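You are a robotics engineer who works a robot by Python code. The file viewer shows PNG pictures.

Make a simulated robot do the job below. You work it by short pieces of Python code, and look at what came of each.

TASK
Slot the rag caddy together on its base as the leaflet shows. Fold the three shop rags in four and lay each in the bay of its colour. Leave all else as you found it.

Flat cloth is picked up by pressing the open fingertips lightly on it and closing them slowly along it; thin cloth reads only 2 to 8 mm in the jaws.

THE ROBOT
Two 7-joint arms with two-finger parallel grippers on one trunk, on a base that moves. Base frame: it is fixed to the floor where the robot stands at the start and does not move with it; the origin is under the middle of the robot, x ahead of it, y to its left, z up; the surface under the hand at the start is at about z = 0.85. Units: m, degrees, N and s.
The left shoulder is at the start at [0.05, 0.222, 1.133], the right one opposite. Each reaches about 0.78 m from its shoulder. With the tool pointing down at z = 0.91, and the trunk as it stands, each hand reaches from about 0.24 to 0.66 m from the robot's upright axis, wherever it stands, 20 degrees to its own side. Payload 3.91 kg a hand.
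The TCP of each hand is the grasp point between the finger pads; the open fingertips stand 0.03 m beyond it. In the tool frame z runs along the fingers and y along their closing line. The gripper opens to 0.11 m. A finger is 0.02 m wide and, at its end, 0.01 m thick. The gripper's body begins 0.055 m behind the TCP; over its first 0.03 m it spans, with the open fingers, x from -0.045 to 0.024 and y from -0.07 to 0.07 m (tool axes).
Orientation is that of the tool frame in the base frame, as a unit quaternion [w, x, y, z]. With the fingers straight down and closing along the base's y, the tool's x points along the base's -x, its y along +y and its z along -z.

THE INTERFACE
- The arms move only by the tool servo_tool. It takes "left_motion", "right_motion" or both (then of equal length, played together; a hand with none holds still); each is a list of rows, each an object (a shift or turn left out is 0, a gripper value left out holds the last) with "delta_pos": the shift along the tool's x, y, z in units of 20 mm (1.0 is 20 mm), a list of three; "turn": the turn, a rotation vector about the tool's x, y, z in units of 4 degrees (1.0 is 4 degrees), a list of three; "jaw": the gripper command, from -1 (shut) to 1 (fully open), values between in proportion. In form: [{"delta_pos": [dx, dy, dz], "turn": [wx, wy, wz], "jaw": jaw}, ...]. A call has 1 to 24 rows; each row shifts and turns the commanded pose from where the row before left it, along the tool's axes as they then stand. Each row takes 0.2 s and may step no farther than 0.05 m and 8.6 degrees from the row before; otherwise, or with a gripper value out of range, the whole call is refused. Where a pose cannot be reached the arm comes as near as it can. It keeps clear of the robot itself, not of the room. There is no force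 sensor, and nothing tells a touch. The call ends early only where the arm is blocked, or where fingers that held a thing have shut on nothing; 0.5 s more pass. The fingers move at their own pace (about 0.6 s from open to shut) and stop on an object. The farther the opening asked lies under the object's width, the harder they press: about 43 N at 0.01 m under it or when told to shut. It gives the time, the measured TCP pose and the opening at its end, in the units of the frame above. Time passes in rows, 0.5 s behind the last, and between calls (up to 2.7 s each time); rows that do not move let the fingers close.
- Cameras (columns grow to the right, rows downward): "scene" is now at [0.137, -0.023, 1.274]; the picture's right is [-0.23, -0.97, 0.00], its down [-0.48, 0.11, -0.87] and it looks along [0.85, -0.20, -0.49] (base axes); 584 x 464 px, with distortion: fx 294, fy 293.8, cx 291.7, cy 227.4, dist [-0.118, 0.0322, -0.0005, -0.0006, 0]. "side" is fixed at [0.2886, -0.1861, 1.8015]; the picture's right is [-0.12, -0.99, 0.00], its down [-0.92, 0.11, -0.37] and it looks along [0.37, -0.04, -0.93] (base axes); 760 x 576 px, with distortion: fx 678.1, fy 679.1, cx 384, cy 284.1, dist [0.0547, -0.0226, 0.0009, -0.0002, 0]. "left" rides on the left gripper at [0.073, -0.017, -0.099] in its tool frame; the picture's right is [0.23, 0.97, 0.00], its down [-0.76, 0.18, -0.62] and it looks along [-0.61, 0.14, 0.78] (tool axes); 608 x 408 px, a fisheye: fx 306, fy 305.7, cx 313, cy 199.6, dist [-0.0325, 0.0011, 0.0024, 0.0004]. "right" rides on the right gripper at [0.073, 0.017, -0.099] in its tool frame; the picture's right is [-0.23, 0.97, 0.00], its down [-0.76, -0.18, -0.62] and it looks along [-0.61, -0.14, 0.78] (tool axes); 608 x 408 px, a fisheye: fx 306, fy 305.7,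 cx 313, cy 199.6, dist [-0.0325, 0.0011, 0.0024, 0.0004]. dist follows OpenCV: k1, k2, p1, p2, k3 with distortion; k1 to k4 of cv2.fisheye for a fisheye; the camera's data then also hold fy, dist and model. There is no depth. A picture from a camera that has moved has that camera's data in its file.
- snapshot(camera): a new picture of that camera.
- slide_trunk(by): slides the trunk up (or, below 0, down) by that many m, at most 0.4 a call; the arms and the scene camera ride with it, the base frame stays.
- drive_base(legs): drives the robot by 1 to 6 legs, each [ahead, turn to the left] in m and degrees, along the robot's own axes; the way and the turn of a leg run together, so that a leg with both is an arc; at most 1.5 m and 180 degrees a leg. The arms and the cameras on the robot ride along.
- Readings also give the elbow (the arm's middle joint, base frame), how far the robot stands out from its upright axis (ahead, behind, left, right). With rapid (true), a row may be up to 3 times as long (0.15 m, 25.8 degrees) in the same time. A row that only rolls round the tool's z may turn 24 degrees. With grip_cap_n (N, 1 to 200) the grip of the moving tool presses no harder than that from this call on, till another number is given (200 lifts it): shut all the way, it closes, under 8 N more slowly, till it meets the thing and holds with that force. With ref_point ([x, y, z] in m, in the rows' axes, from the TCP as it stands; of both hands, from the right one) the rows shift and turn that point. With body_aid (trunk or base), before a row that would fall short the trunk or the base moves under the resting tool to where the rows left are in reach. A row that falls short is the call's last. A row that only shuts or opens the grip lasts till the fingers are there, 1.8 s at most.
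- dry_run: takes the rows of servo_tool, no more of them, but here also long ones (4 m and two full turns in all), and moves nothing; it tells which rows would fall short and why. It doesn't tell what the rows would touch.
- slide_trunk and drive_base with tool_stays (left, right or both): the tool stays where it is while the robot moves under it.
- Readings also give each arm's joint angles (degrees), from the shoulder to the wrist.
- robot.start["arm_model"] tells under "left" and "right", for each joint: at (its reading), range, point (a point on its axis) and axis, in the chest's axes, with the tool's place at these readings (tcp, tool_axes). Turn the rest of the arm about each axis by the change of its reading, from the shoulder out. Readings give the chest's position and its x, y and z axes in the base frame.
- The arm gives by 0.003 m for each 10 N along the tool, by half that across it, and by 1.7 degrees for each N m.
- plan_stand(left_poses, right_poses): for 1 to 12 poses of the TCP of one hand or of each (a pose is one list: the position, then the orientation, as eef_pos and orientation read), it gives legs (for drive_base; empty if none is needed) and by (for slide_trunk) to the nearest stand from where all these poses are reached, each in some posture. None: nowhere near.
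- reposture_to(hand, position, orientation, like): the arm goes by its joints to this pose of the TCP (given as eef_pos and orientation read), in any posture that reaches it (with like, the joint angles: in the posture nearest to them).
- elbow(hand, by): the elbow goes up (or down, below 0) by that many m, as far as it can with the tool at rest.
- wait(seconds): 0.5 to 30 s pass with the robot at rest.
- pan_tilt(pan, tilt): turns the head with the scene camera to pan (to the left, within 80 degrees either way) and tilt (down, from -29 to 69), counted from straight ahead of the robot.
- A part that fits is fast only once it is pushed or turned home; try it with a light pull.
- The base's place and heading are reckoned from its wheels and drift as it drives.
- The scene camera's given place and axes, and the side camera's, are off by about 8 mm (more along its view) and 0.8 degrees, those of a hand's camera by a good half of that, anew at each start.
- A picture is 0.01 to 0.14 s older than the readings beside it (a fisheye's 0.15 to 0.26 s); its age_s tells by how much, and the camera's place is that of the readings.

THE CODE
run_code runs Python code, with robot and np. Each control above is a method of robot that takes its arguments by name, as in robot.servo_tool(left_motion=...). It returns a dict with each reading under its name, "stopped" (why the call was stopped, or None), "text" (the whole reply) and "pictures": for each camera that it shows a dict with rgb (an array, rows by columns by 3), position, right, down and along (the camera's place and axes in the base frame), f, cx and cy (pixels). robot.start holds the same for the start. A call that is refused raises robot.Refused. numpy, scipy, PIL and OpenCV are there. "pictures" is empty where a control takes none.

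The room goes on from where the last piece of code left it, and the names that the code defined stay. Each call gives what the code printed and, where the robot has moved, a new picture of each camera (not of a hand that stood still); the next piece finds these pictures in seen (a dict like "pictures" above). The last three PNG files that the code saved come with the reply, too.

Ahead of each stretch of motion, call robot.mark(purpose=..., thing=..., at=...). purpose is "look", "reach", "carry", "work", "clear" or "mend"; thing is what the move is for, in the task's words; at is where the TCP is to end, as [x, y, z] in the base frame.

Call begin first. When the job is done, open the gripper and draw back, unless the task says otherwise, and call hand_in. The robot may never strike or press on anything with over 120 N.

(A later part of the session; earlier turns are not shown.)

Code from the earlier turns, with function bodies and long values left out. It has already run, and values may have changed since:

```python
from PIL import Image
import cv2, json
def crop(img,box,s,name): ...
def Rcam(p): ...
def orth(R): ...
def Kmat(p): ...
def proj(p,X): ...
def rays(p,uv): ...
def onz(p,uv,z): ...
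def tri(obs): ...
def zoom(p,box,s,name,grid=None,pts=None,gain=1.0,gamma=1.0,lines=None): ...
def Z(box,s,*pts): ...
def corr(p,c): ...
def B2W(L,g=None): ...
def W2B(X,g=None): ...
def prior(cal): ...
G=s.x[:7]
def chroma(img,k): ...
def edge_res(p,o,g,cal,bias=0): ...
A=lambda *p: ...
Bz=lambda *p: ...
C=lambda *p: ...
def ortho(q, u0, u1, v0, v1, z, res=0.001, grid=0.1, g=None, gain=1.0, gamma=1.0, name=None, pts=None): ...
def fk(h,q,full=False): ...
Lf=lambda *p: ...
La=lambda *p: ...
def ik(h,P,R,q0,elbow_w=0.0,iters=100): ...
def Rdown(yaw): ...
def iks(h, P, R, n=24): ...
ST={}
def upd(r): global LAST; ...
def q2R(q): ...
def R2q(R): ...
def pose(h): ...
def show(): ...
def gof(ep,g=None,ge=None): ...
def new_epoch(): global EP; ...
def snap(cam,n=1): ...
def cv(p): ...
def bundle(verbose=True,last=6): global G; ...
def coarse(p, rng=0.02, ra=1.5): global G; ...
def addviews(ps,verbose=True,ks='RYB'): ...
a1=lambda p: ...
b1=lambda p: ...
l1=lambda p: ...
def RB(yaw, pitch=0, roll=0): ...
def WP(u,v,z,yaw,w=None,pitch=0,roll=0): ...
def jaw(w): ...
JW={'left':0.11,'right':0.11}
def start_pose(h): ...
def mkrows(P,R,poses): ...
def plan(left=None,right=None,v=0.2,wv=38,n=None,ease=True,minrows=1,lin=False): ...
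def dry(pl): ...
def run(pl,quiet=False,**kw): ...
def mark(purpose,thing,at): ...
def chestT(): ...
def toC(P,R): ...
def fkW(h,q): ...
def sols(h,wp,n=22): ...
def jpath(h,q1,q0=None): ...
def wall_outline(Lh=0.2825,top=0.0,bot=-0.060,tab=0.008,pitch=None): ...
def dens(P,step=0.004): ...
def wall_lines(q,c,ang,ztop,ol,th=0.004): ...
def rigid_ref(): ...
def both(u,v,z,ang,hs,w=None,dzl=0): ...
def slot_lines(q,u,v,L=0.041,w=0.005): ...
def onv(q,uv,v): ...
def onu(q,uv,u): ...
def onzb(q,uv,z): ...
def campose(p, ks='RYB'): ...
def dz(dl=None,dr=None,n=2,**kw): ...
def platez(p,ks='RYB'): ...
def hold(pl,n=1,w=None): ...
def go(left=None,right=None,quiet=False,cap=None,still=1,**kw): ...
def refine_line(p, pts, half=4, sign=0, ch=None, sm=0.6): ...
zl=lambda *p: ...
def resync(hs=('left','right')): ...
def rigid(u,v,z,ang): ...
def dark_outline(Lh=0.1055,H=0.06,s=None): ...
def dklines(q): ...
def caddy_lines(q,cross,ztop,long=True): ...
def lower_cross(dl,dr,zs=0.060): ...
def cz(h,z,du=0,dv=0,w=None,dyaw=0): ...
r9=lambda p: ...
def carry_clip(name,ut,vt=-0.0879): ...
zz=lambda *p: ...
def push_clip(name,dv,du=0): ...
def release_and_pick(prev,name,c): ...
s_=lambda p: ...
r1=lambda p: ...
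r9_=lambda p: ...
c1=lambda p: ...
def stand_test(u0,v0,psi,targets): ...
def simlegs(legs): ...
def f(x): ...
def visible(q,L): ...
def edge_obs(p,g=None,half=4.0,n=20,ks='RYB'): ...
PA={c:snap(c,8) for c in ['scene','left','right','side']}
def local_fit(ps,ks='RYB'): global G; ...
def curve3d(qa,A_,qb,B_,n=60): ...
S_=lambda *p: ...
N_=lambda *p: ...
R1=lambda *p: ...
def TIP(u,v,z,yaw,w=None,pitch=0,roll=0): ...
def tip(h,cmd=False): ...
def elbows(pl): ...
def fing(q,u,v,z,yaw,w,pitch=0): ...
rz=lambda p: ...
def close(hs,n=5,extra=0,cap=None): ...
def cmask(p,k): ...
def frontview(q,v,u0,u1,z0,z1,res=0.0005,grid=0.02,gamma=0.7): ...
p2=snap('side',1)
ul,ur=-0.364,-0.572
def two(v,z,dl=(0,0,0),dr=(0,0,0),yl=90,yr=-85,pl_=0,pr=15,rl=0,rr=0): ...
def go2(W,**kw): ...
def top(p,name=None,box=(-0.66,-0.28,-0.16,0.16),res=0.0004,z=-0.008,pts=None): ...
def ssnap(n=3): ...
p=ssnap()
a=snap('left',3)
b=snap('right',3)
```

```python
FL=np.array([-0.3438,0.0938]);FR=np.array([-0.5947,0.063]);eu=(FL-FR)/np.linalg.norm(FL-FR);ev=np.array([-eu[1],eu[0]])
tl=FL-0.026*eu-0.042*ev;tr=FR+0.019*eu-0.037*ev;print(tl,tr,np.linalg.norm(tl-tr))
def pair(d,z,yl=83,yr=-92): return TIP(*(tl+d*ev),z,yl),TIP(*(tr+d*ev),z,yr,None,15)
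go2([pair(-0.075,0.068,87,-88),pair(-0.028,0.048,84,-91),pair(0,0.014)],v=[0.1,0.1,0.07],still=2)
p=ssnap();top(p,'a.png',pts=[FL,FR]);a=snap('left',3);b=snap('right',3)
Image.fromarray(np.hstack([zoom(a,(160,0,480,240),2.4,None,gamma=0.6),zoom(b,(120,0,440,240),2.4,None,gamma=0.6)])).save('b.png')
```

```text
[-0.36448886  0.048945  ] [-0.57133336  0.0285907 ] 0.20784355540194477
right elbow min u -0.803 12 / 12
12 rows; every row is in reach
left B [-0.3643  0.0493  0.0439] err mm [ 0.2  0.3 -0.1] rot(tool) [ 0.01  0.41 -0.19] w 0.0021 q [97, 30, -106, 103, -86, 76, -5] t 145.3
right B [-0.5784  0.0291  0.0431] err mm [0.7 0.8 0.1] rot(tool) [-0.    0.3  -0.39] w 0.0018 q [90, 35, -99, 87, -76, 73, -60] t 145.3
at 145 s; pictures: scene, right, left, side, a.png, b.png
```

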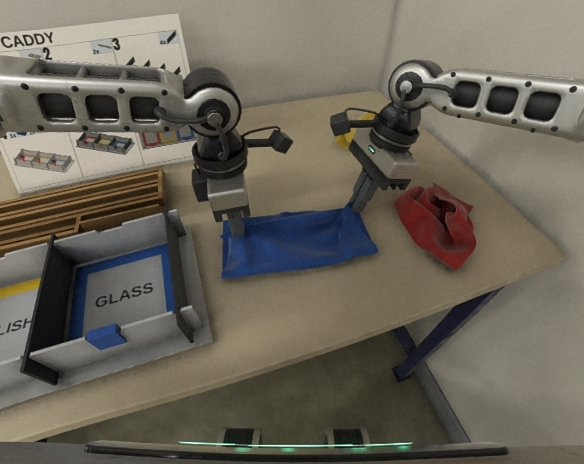

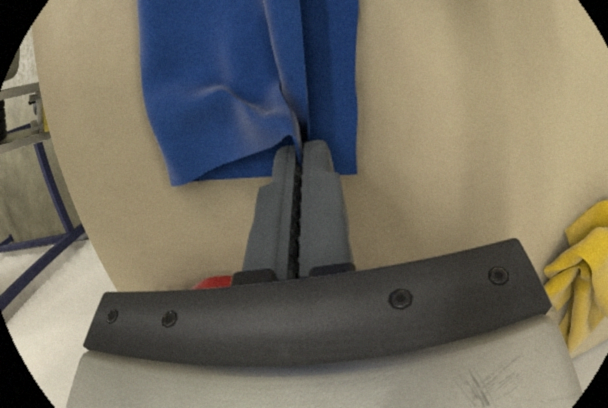

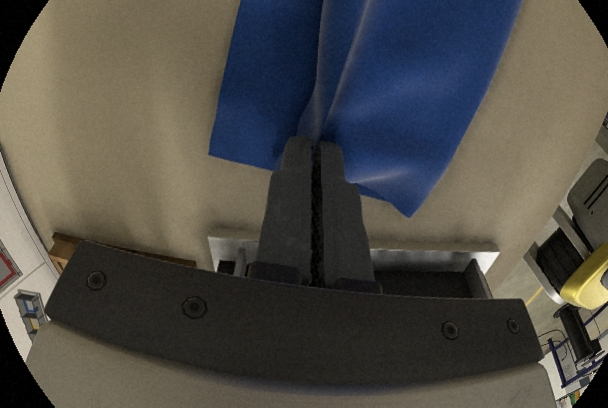

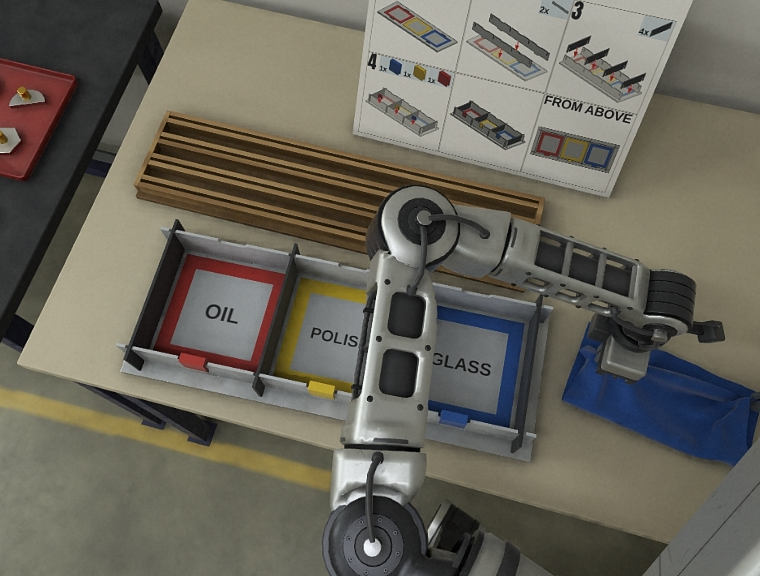

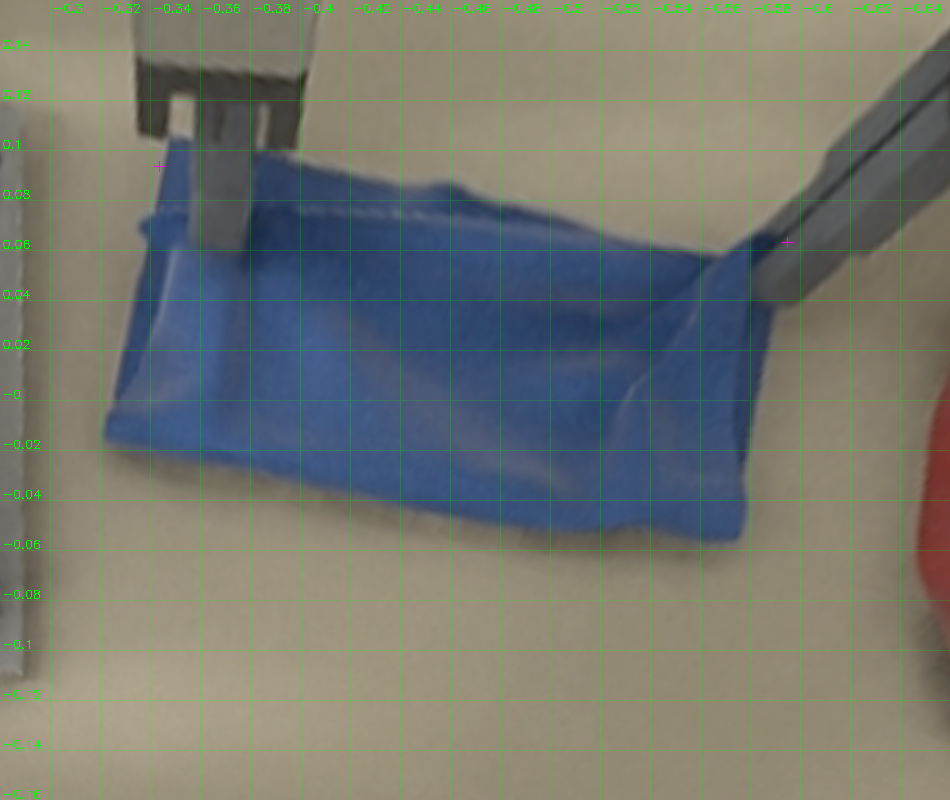

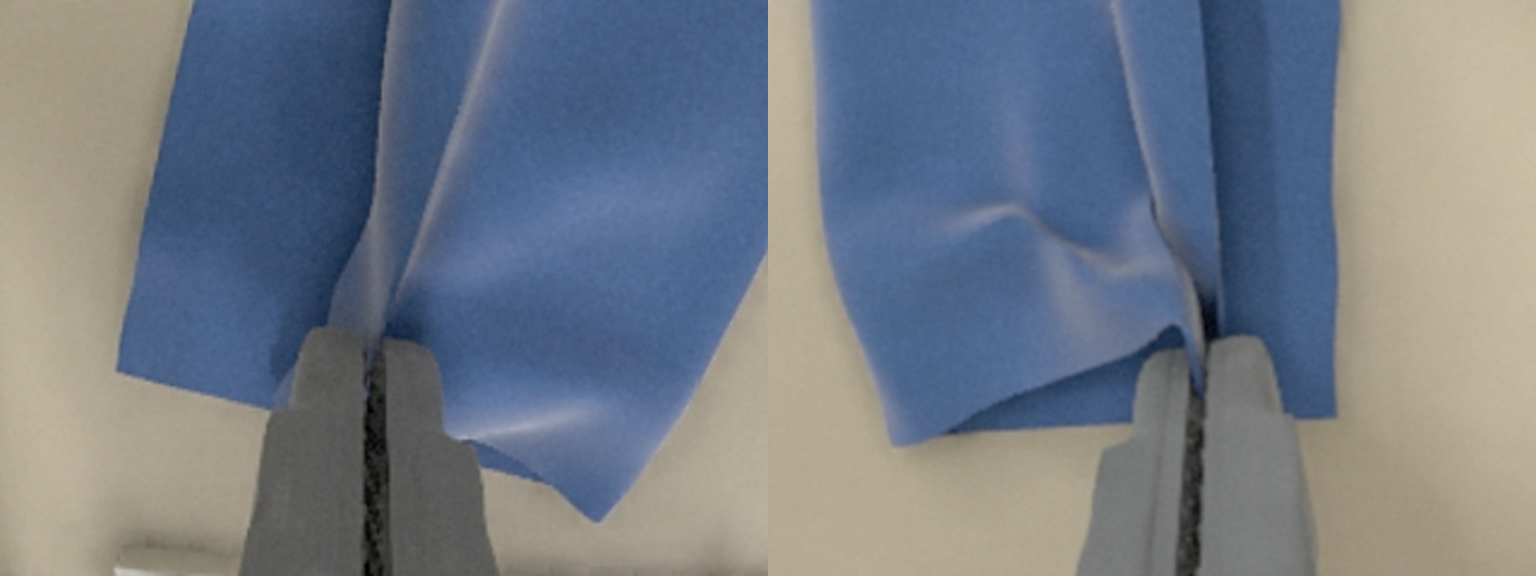

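```python
mark('clear','blue shop rag',[*tl,0.12])
def jig(h,w,n=1):
    P,R=start_pose(h);return [(P+np.array([0,0,0.0002*(i+1)]),R,w) for i in range(n)]
run({'left':jig('left',0.02,1)+jig('left',0.035,2),'right':jig('right',0.02,1)+jig('right',0.035,2)})
pl=plan([TIP(tl[0],tl[1]+0.004,0.05,83),TIP(-0.35,0.05,0.11,45)],[TIP(tr[0]-0.012,tr[1]+0.002,0.05,-92,None,15),TIP(-0.62,0.02,0.17,-70,None,10)],v=[0.1,0.16])
run(hold(pl,1))
p=ssnap();top(p,'a.png');a=snap('left',3);top(a,'b.png');
```

```text
left B [-0.3647  0.0491  0.0447] err mm [-0.2  0.1  0.3] rot(tool) [ 0.1   0.06 -0.03] w 0.0351 q [97, 30, -106, 103, -86, 77, -5] t 146.5
right B [-0.579   0.0291  0.0432] err mm [ 0.1  0.8 -0.2] rot(tool) [-0.1   0.24 -0.4 ] w 0.0348 q [90, 35, -99, 87, -76, 73, -60] t 146.5
left B [-0.3495  0.05    0.1406] err mm [ 0.5 -0.   0.6] rot(tool) [0.45 0.1  0.1 ] w 0.0351 q [106, 34, -98, 104, -77, 88, -45] t 148.6
right B [-0.6256  0.0225  0.2004] err mm [-0.7  0.7  0.8] rot(tool) [ 0.11 -0.1  -0.31] w 0.0348 q [106, 34, -93, 79, -68, 98, -84] t 148.6
at 149 s; pictures: scene, right, left, side, a.png, b.png
```

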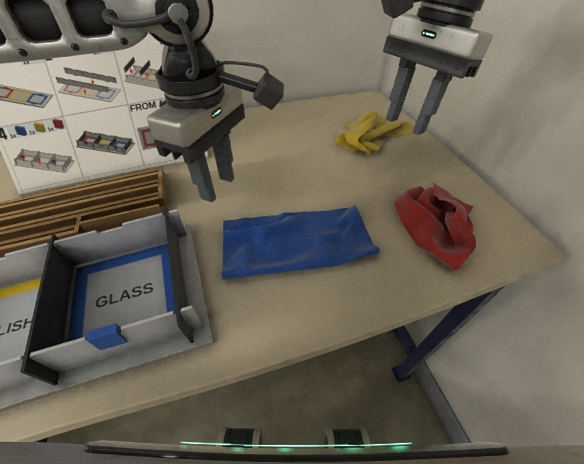

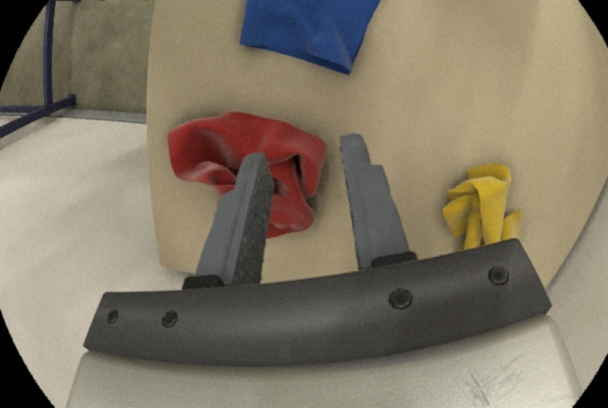

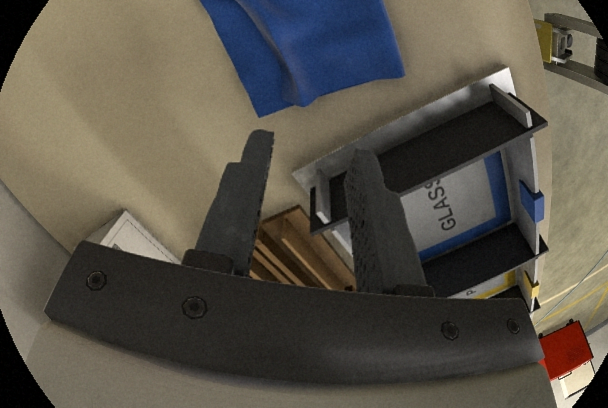

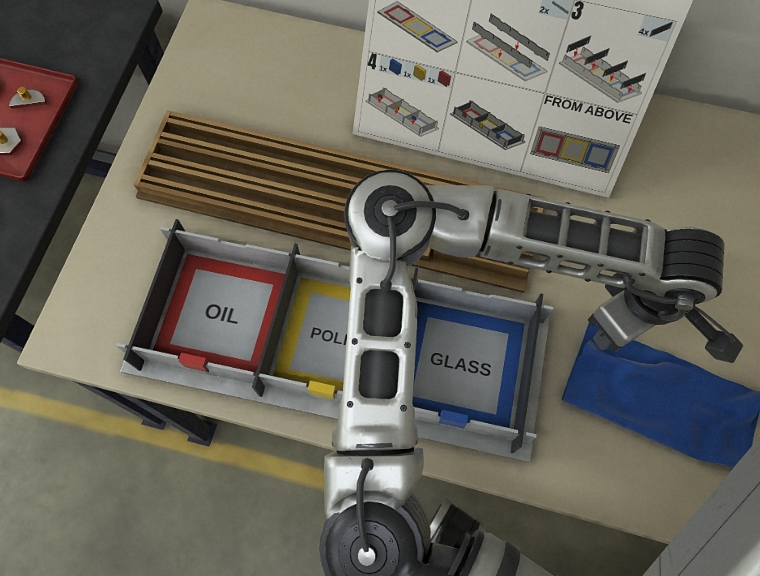

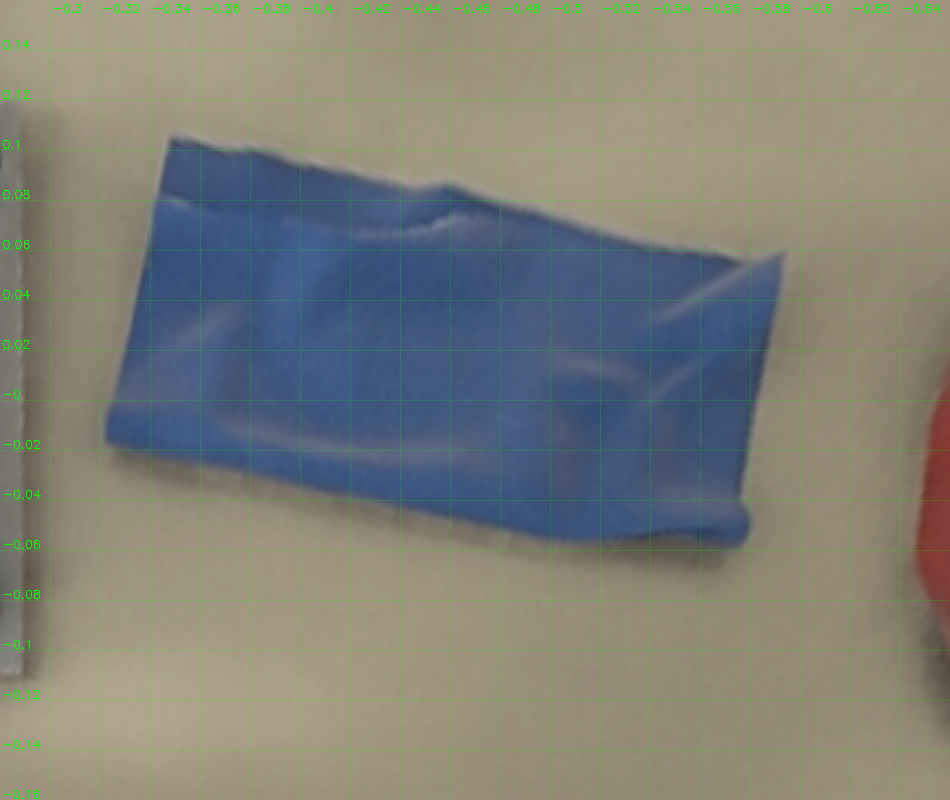

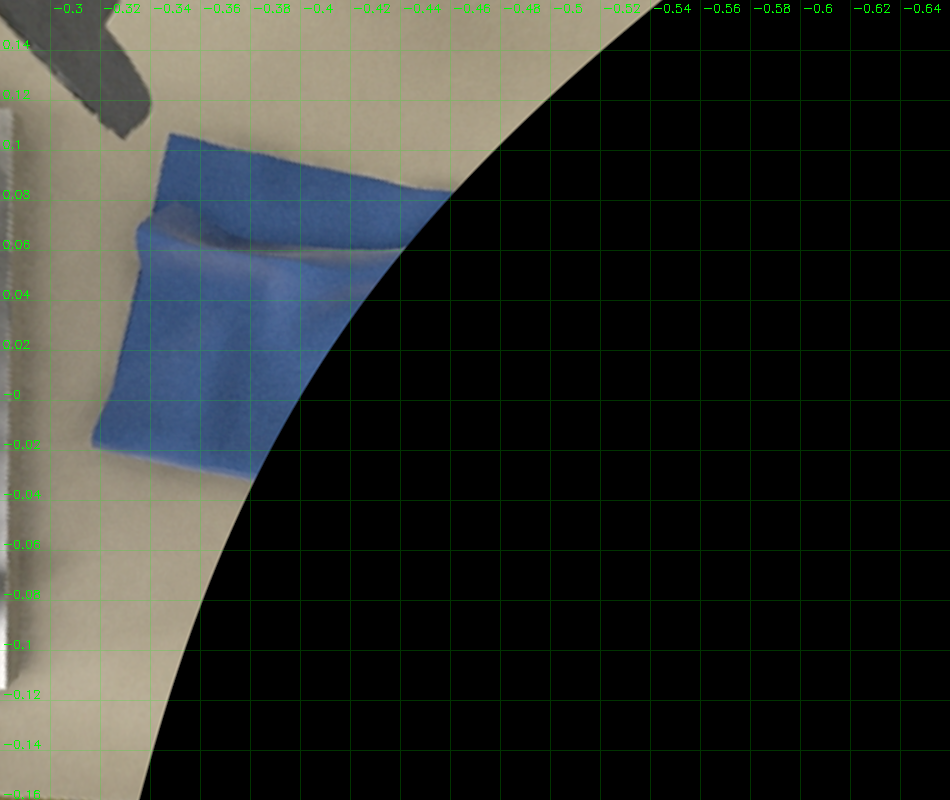

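```python
Pk={'scene':ssnap(8),'left':snap('left',8),'side':snap('side',8)}
zoom(Pk['left'],(190,0,420,130),6,'a.png',grid=20,gamma=0.6)
zoom(Pk['scene'],(212,195,392,290),7,'b.png',grid=20,gamma=0.6)
zoom(Pk['side'],(555,315,760,475),6,'c.png',grid=20,gamma=0.6);
```

```text
at 149 s; pictures: a.png, b.png, c.png
```

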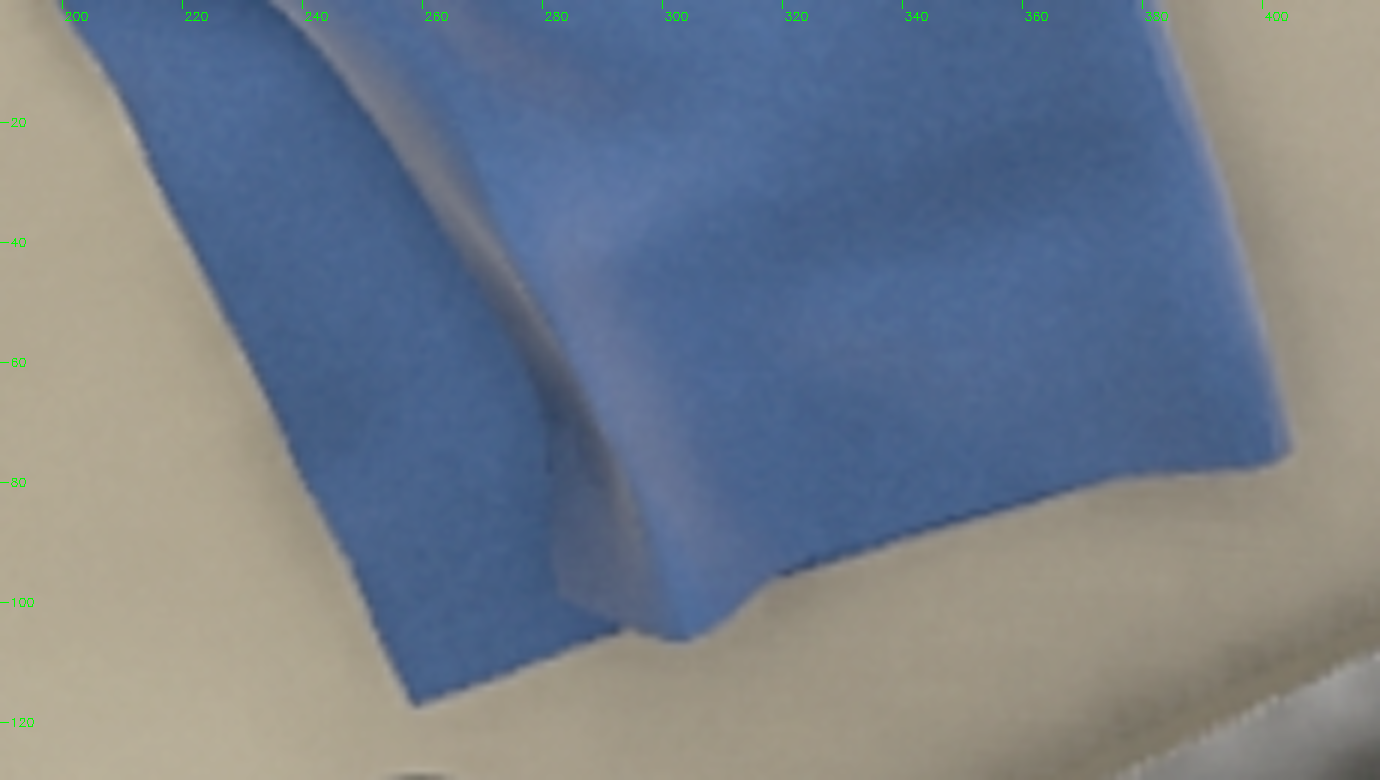

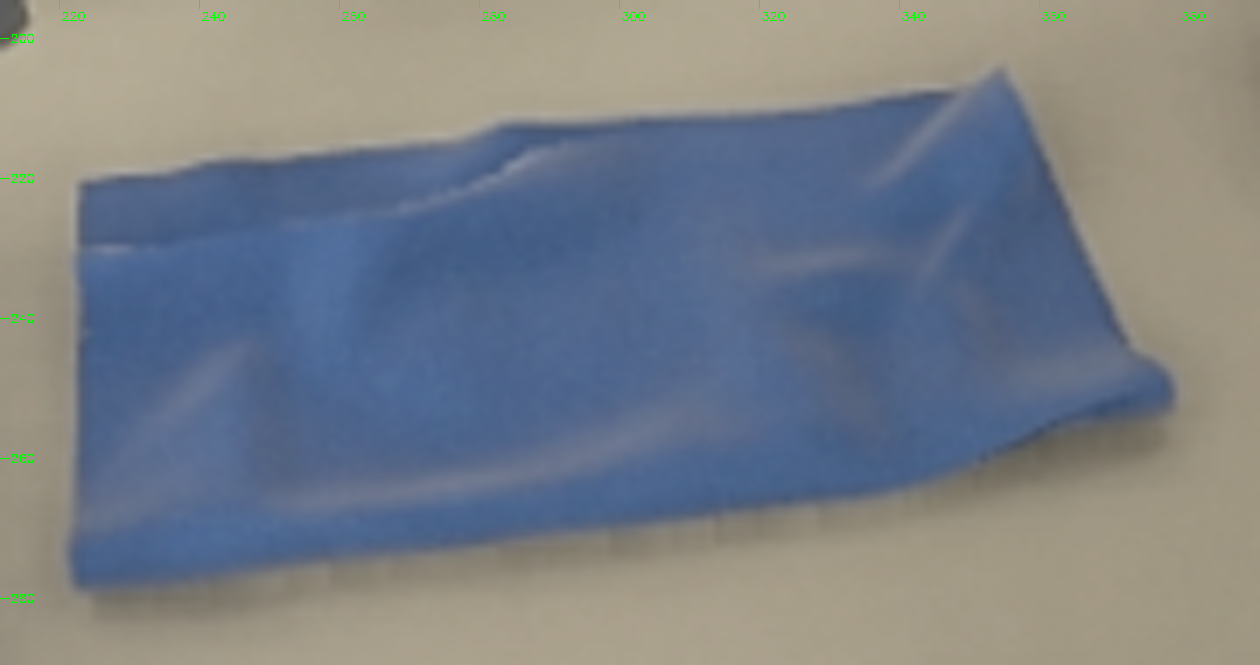

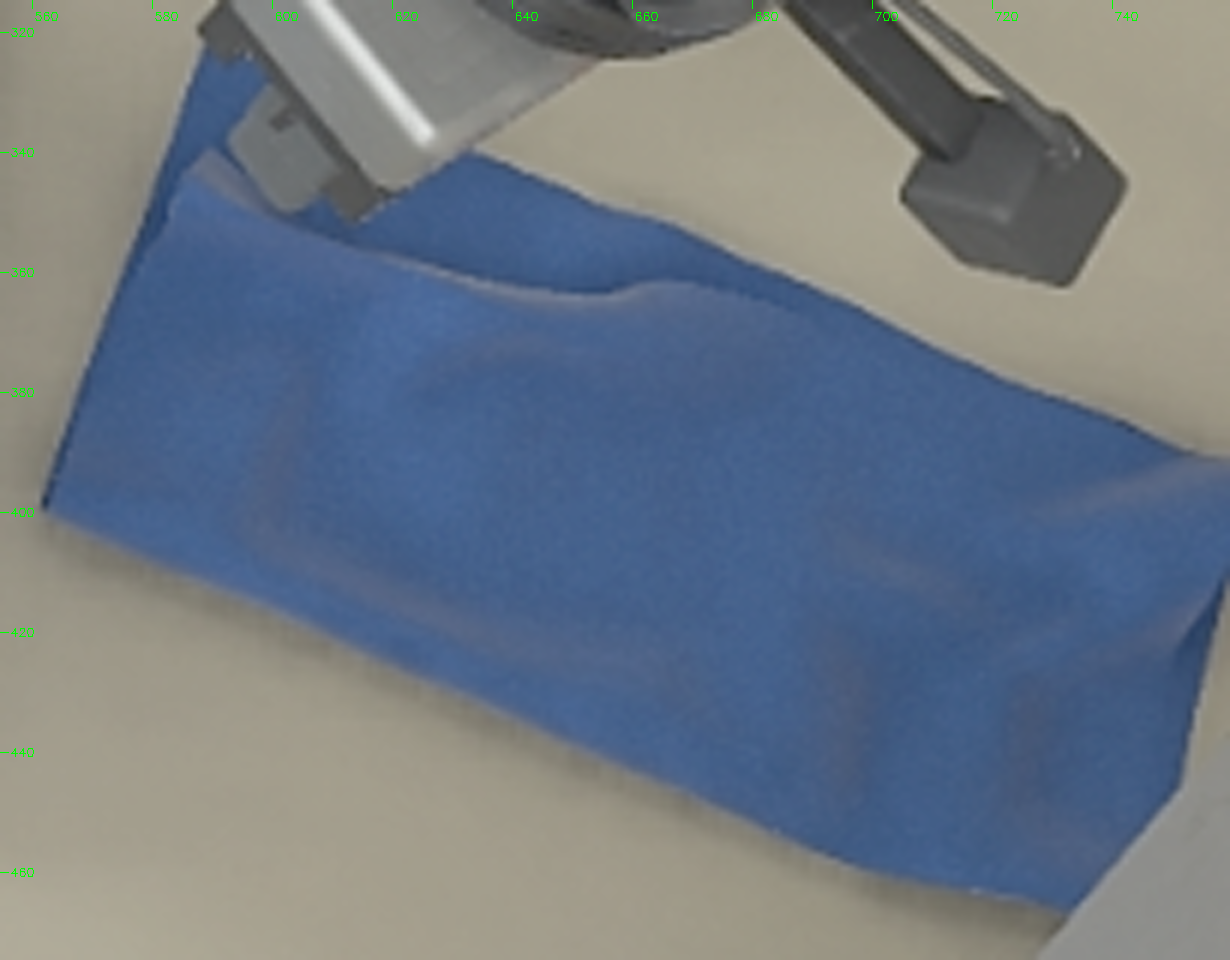

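```python
resync()
e0=np.array([-0.578,-0.055]);e1=np.array([-0.592,0.058]);mid=(e0+e1)/2;ev=(e1-e0)/np.linalg.norm(e1-e0);eu=np.array([ev[1],-ev[0]])
g=mid+0.028*eu+0.002*ev;yw=-8.5;print(g,eu)
mark('reach','end of the half-folded blue shop rag',[*g,0.02])
pl=plan([TIP(-0.47,0.025,0.085,15,0.04),TIP(g[0]+0.008,g[1],0.035,yw+3),TIP(*g,0.005,yw),TIP(*g,-0.0097,yw)],
        [TIP(-0.68,0.01,0.18,-42,None,5),TIP(-0.712,0.002,0.18,-25),TIP(-0.718,0,0.18,-21),TIP(-0.72,0,0.18,-20)],v=[0.18,0.16,0.08,0.03])
pl=hold(pl,1);elbows(pl);r=dry(pl)
if 'short' not in r['text']:
    run(pl);print(tip('left'),W2B(ST['right_elbow']))
    Pred={'right':snap('right',6)}
    zoom(snap('left',3),(150,0,520,260),3,'a.png',gamma=0.6)
```

```text
[-0.55745836  0.00692753] [0.9924124  0.12295375]
right elbow min u -0.783 14 / 14
14 rows; every row is in reach
left B [-0.5573  0.0074  0.0198] err mm [ 0.1  0.5 -0.5] rot(tool) [-0.14  0.39 -0.11] w 0.0402 q [88, -8, -100, 62, -86, 80, -97] t 151.6
right B [-7.190e-01 -5.000e-04  2.091e-01] err mm [ 1.  -0.5 -0.9] rot(tool) [-0.29 -0.14 -0.01] w 0.0348 q [106, 44, -90, 81, -80, 102, -143] t 151.6
[-0.55720604  0.00719175 -0.01024478] [[-0.78468785 -0.27418699  0.33345444]]
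at 152 s; pictures: scene, right, left, side, a.png
```

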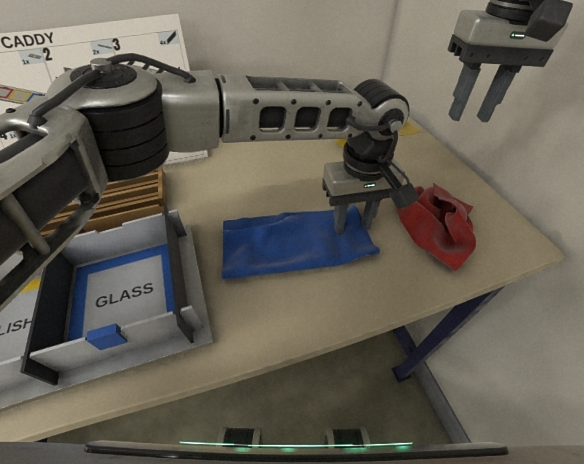

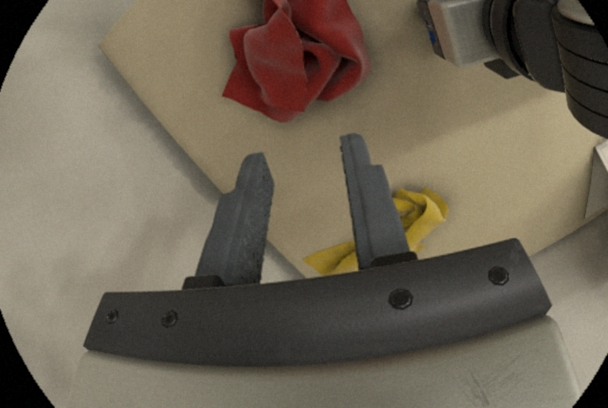

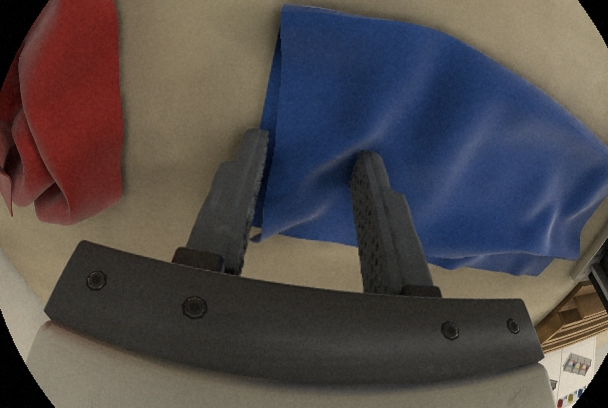

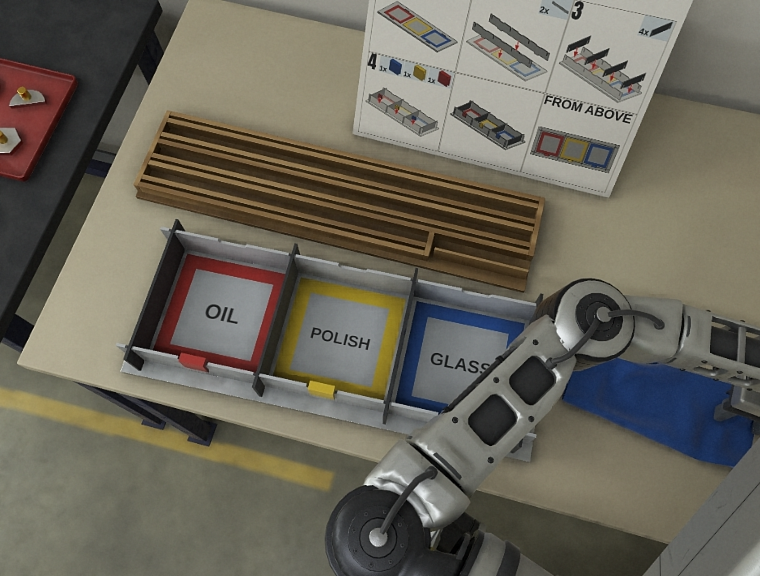

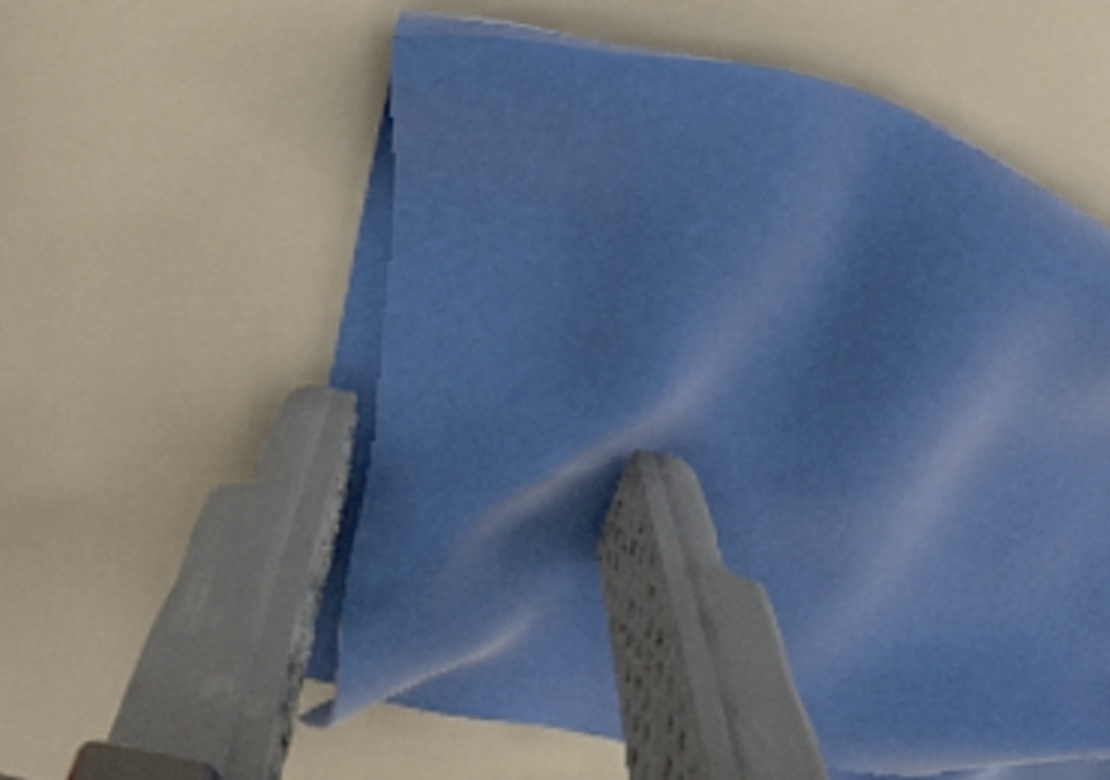

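```python
def close(hs,n=7,extra=2):
    pl={}
    for h in hs:
        P,R=start_pose(h);w0=JW[h]
        ws=[w0*(1-(i+1)/n) for i in range(n)]+[0.0]*extra
        pl[h]=[(P+np.array([0,0,0.0001*(-1)**i*(i<len(ws)-1)]),R,w) for i,w in enumerate(ws)]
    t0=ST['t'];r=run(pl);print([(h,tip(h).round(4).tolist()) for h in hs],'took',round(ST['t']-t0,1));return r
go([TIP(*g,-0.0122,yw)],v=0.015,still=0);e=tip('left')[2]+0.0122;print(tip('left'),e)
if e>0.0006:
    close(['left'])
    zoom(snap('left',3),(150,0,520,260),3,'a.png',gamma=0.6)
```

```text
left B [-0.5573  0.0074  0.0193] err mm [0.1 0.5 1.5] rot(tool) [-0.25  0.42 -0.11] w 0.0402 q [88, -9, -100, 62, -87, 80, -97] t 152.1
  chest tilt 0.0003 -0.0001
[-0.55714633  0.00718619 -0.01074448] 0.0014555221685320762
left B [-0.5576  0.0068  0.0194] err mm [-0.1 -0.1  1.6] rot(tool) [-0.36 -0.03  0.14] w 0.003 q [88, -9, -100, 62, -87, 80, -97] t 160.1
[('left', [-0.5574, 0.0069, -0.0106])] took 8.0
at 160 s; pictures: scene, left, side, a.png
```

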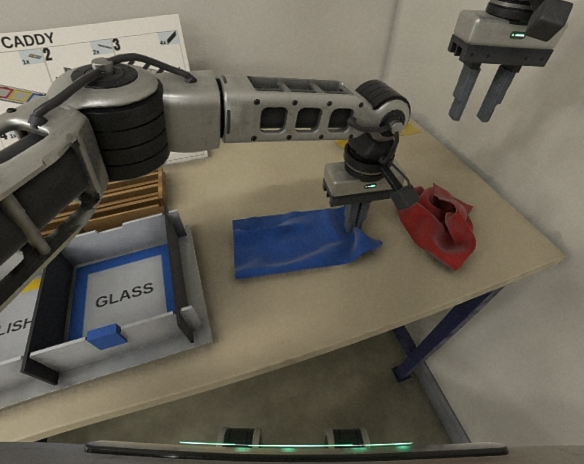

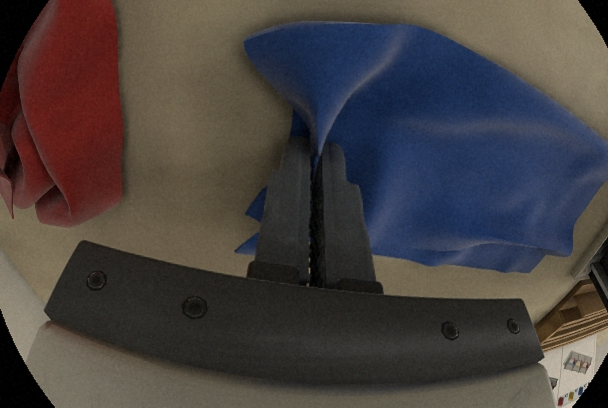

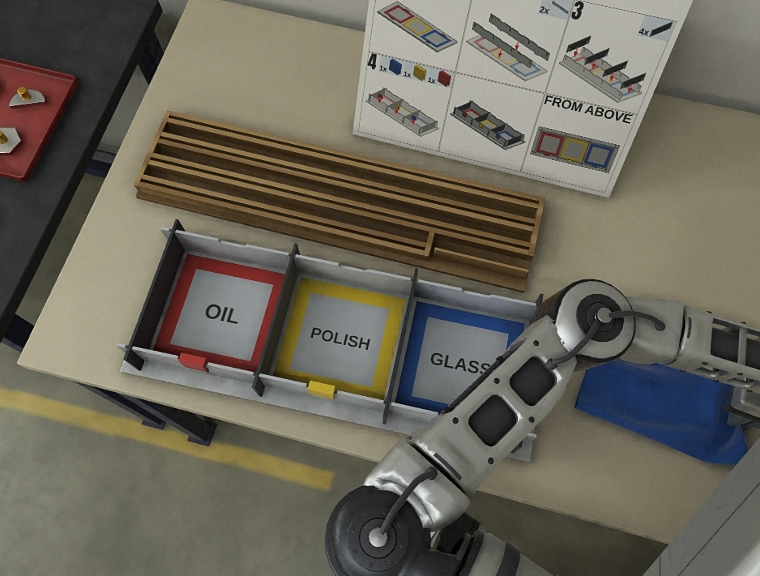

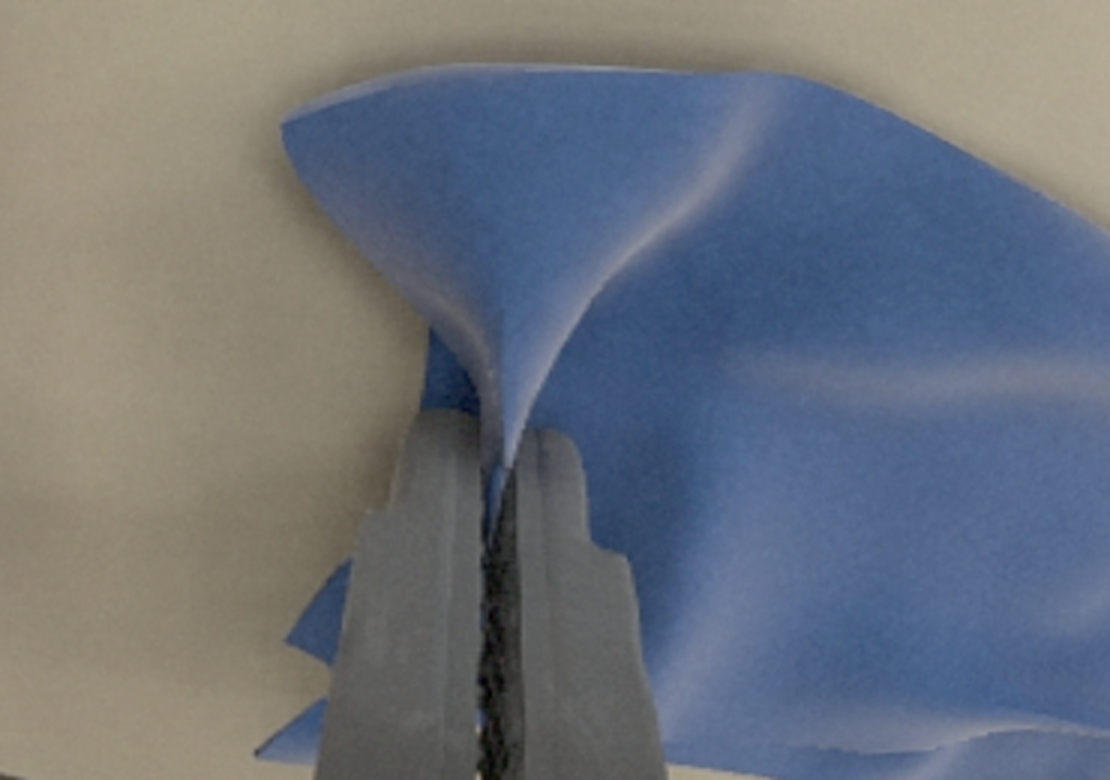

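```python
mark('carry','half-folded blue shop rag',[-0.244,0,0.32])
pl=plan([TIP(-0.552,0.008,0.04,yw),TIP(-0.50,0.018,0.16,-7),TIP(-0.44,0.02,0.29,-3)],v=[0.09,0.15,0.15])
pl=hold(pl,2);r=dry(pl)
if 'short' not in r['text']:
    run(pl);p=ssnap(1);zoom(p,(180,0,400,260),4,'a.png',gamma=0.6,grid=20)
```

```text
15 rows; every row is in reach
left B [-0.4401  0.0209  0.3201] err mm [-0.1  0.9  0.1] rot(tool) [0.04 0.23 0.24] w 0.003 q [123, 11, -90, 74, -60, 104, -96] t 163.4
at 164 s; pictures: scene, left, side, a.png
```

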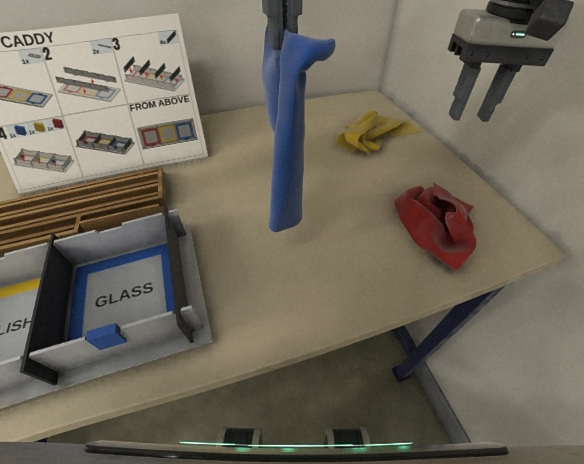

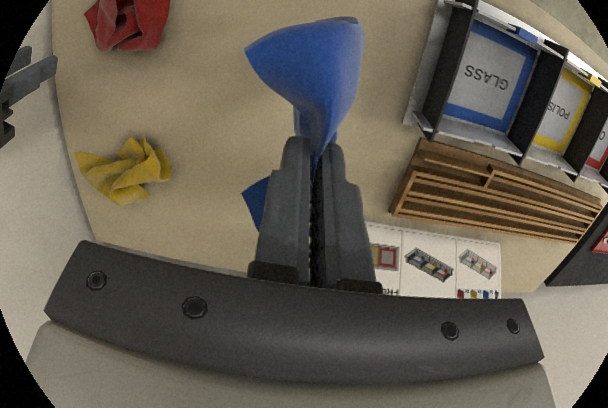

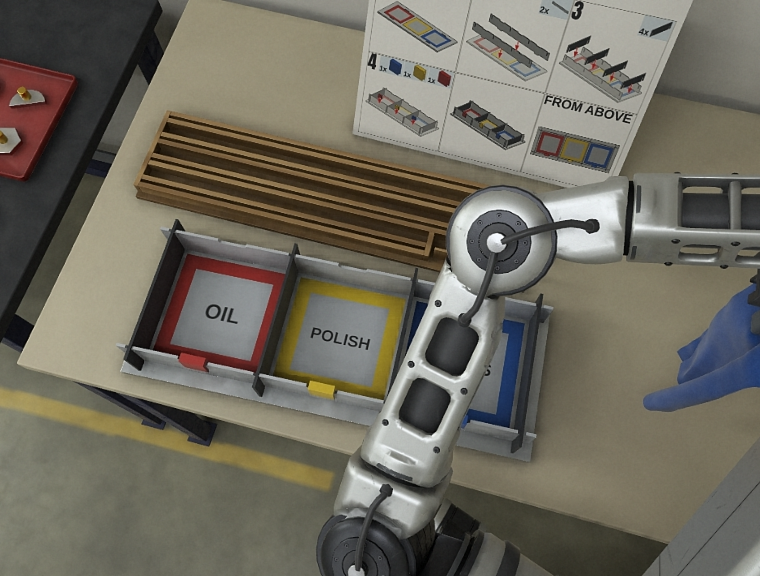

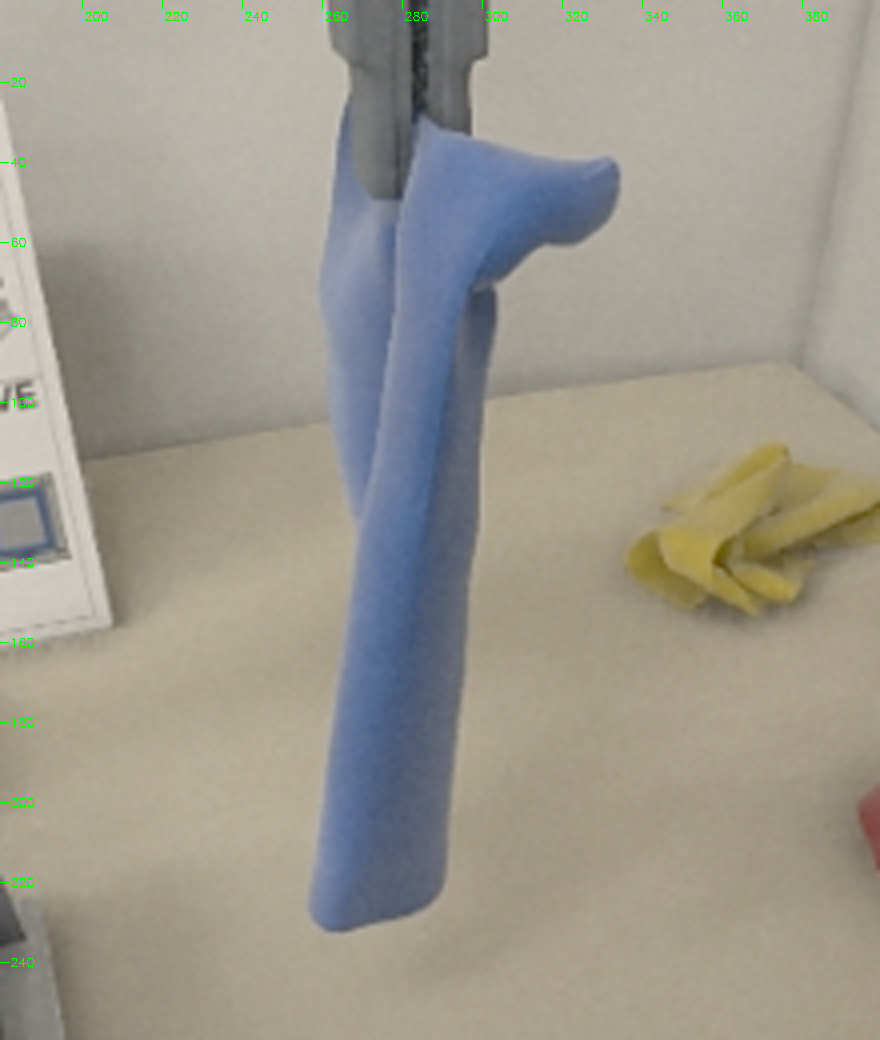

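```python
Pq={'scene':ssnap(1),'side':snap('side',1),'left':snap('left',1)}
zoom(Pq['side'],(630,270,760,425),7,'a.png',grid=10,gamma=0.6)
zoom(Pq['left'],(225,0,385,240),4.5,'b.png',grid=20,gamma=0.6)
zoom(Pq['scene'],(240,20,350,245),4.8,'c.png',grid=20,gamma=0.6);
```

```text
at 167 s; pictures: a.png, b.png, c.png
```

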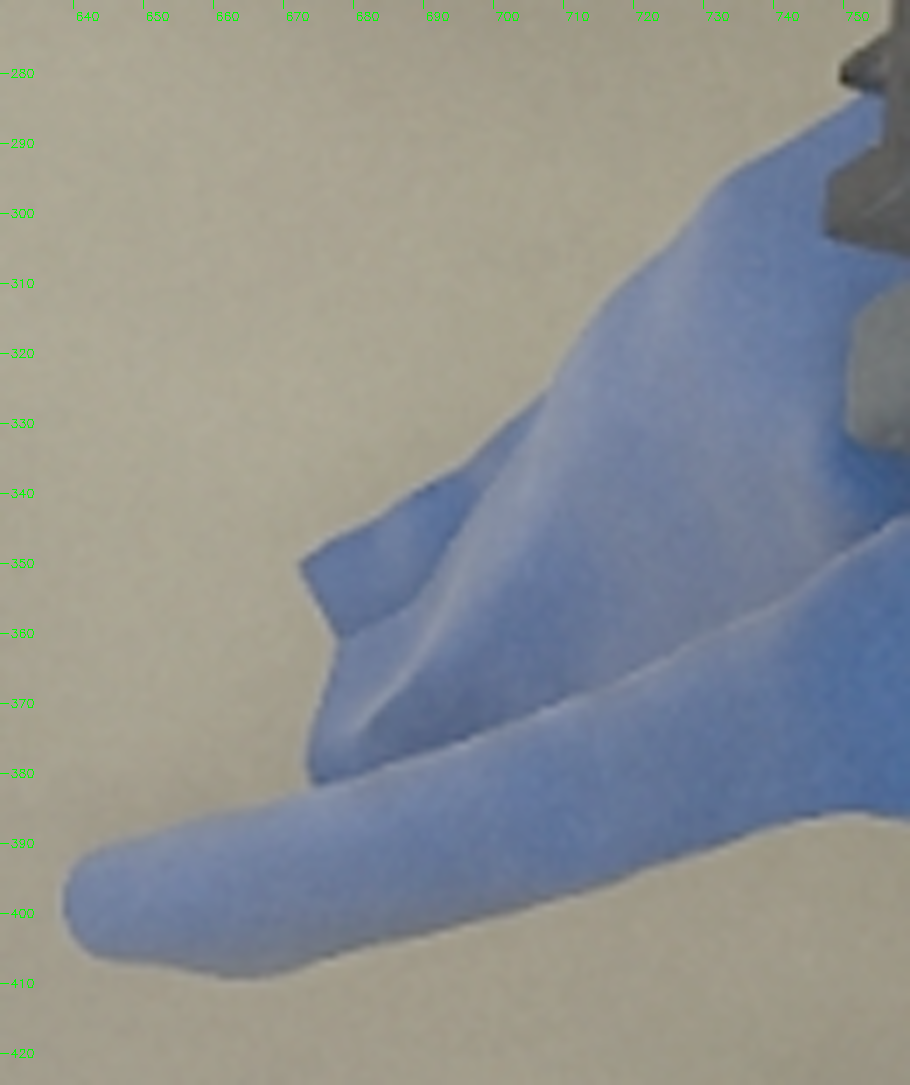

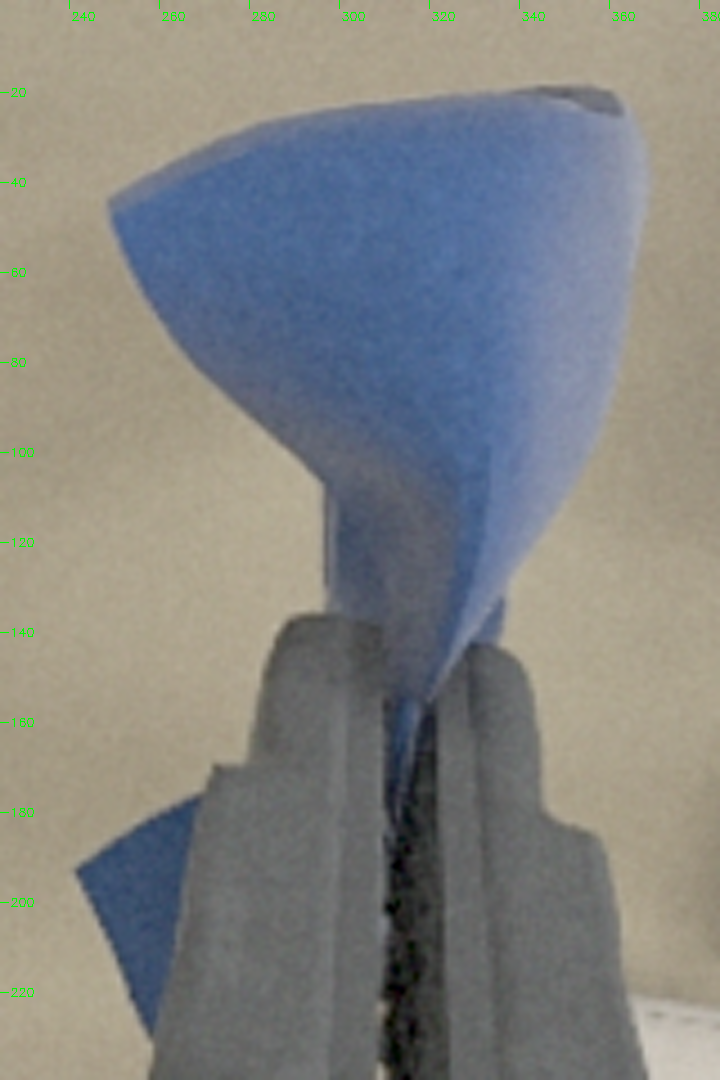

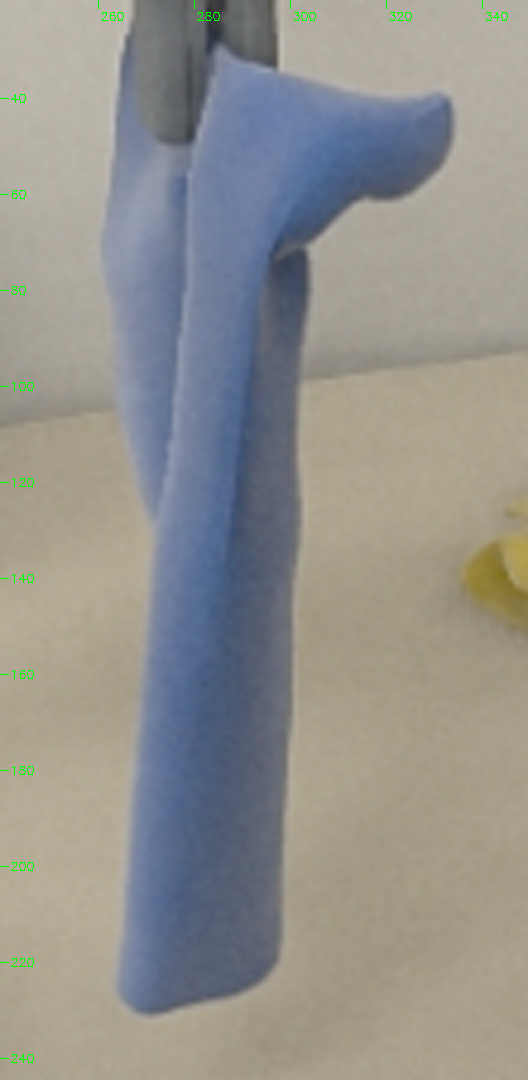

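```python
qs,qc=cv(Pq['side']),cv(Pq['scene'])
sq=lambda *p:Z((630,270),7,*p);cq=lambda *p:Z((240,20),4.8,*p)
X,e=tri([(qs,sq((85,945))[0]),(qc,cq((145,1013))[0])]);print(W2B(X).round(4),e)
zb=W2B(X)[0][2]
print(onzb(qs,sq((63,900),(90,852),(100,955),(250,980),(315,785),(305,750),(340,640),(300,565)),zb).round(3))
print(onzb(qc,cq((120,990),(145,1013),(230,995),(280,955)),zb).round(3))
print(tip('left'))
```

```text
[[-0.4025 -0.0248  0.0812]] [array([ 0., -0.]), array([-0.,  0.])]
[[-0.398 -0.018  0.081]
 [-0.402 -0.008  0.081]
 [-0.405 -0.026  0.081]
 [-0.431 -0.025  0.081]
 [-0.441  0.014  0.081]
 [-0.439  0.02   0.081]
 [-0.444  0.042  0.081]
 [-0.436  0.055  0.081]]
[[-0.398 -0.014  0.081]
 [-0.402 -0.025  0.081]
 [-0.427 -0.027  0.081]
 [-0.446 -0.017  0.081]]
[-0.44011328  0.02080236  0.29005468]
at 167 s; pictures: none, as the robot has not moved
```

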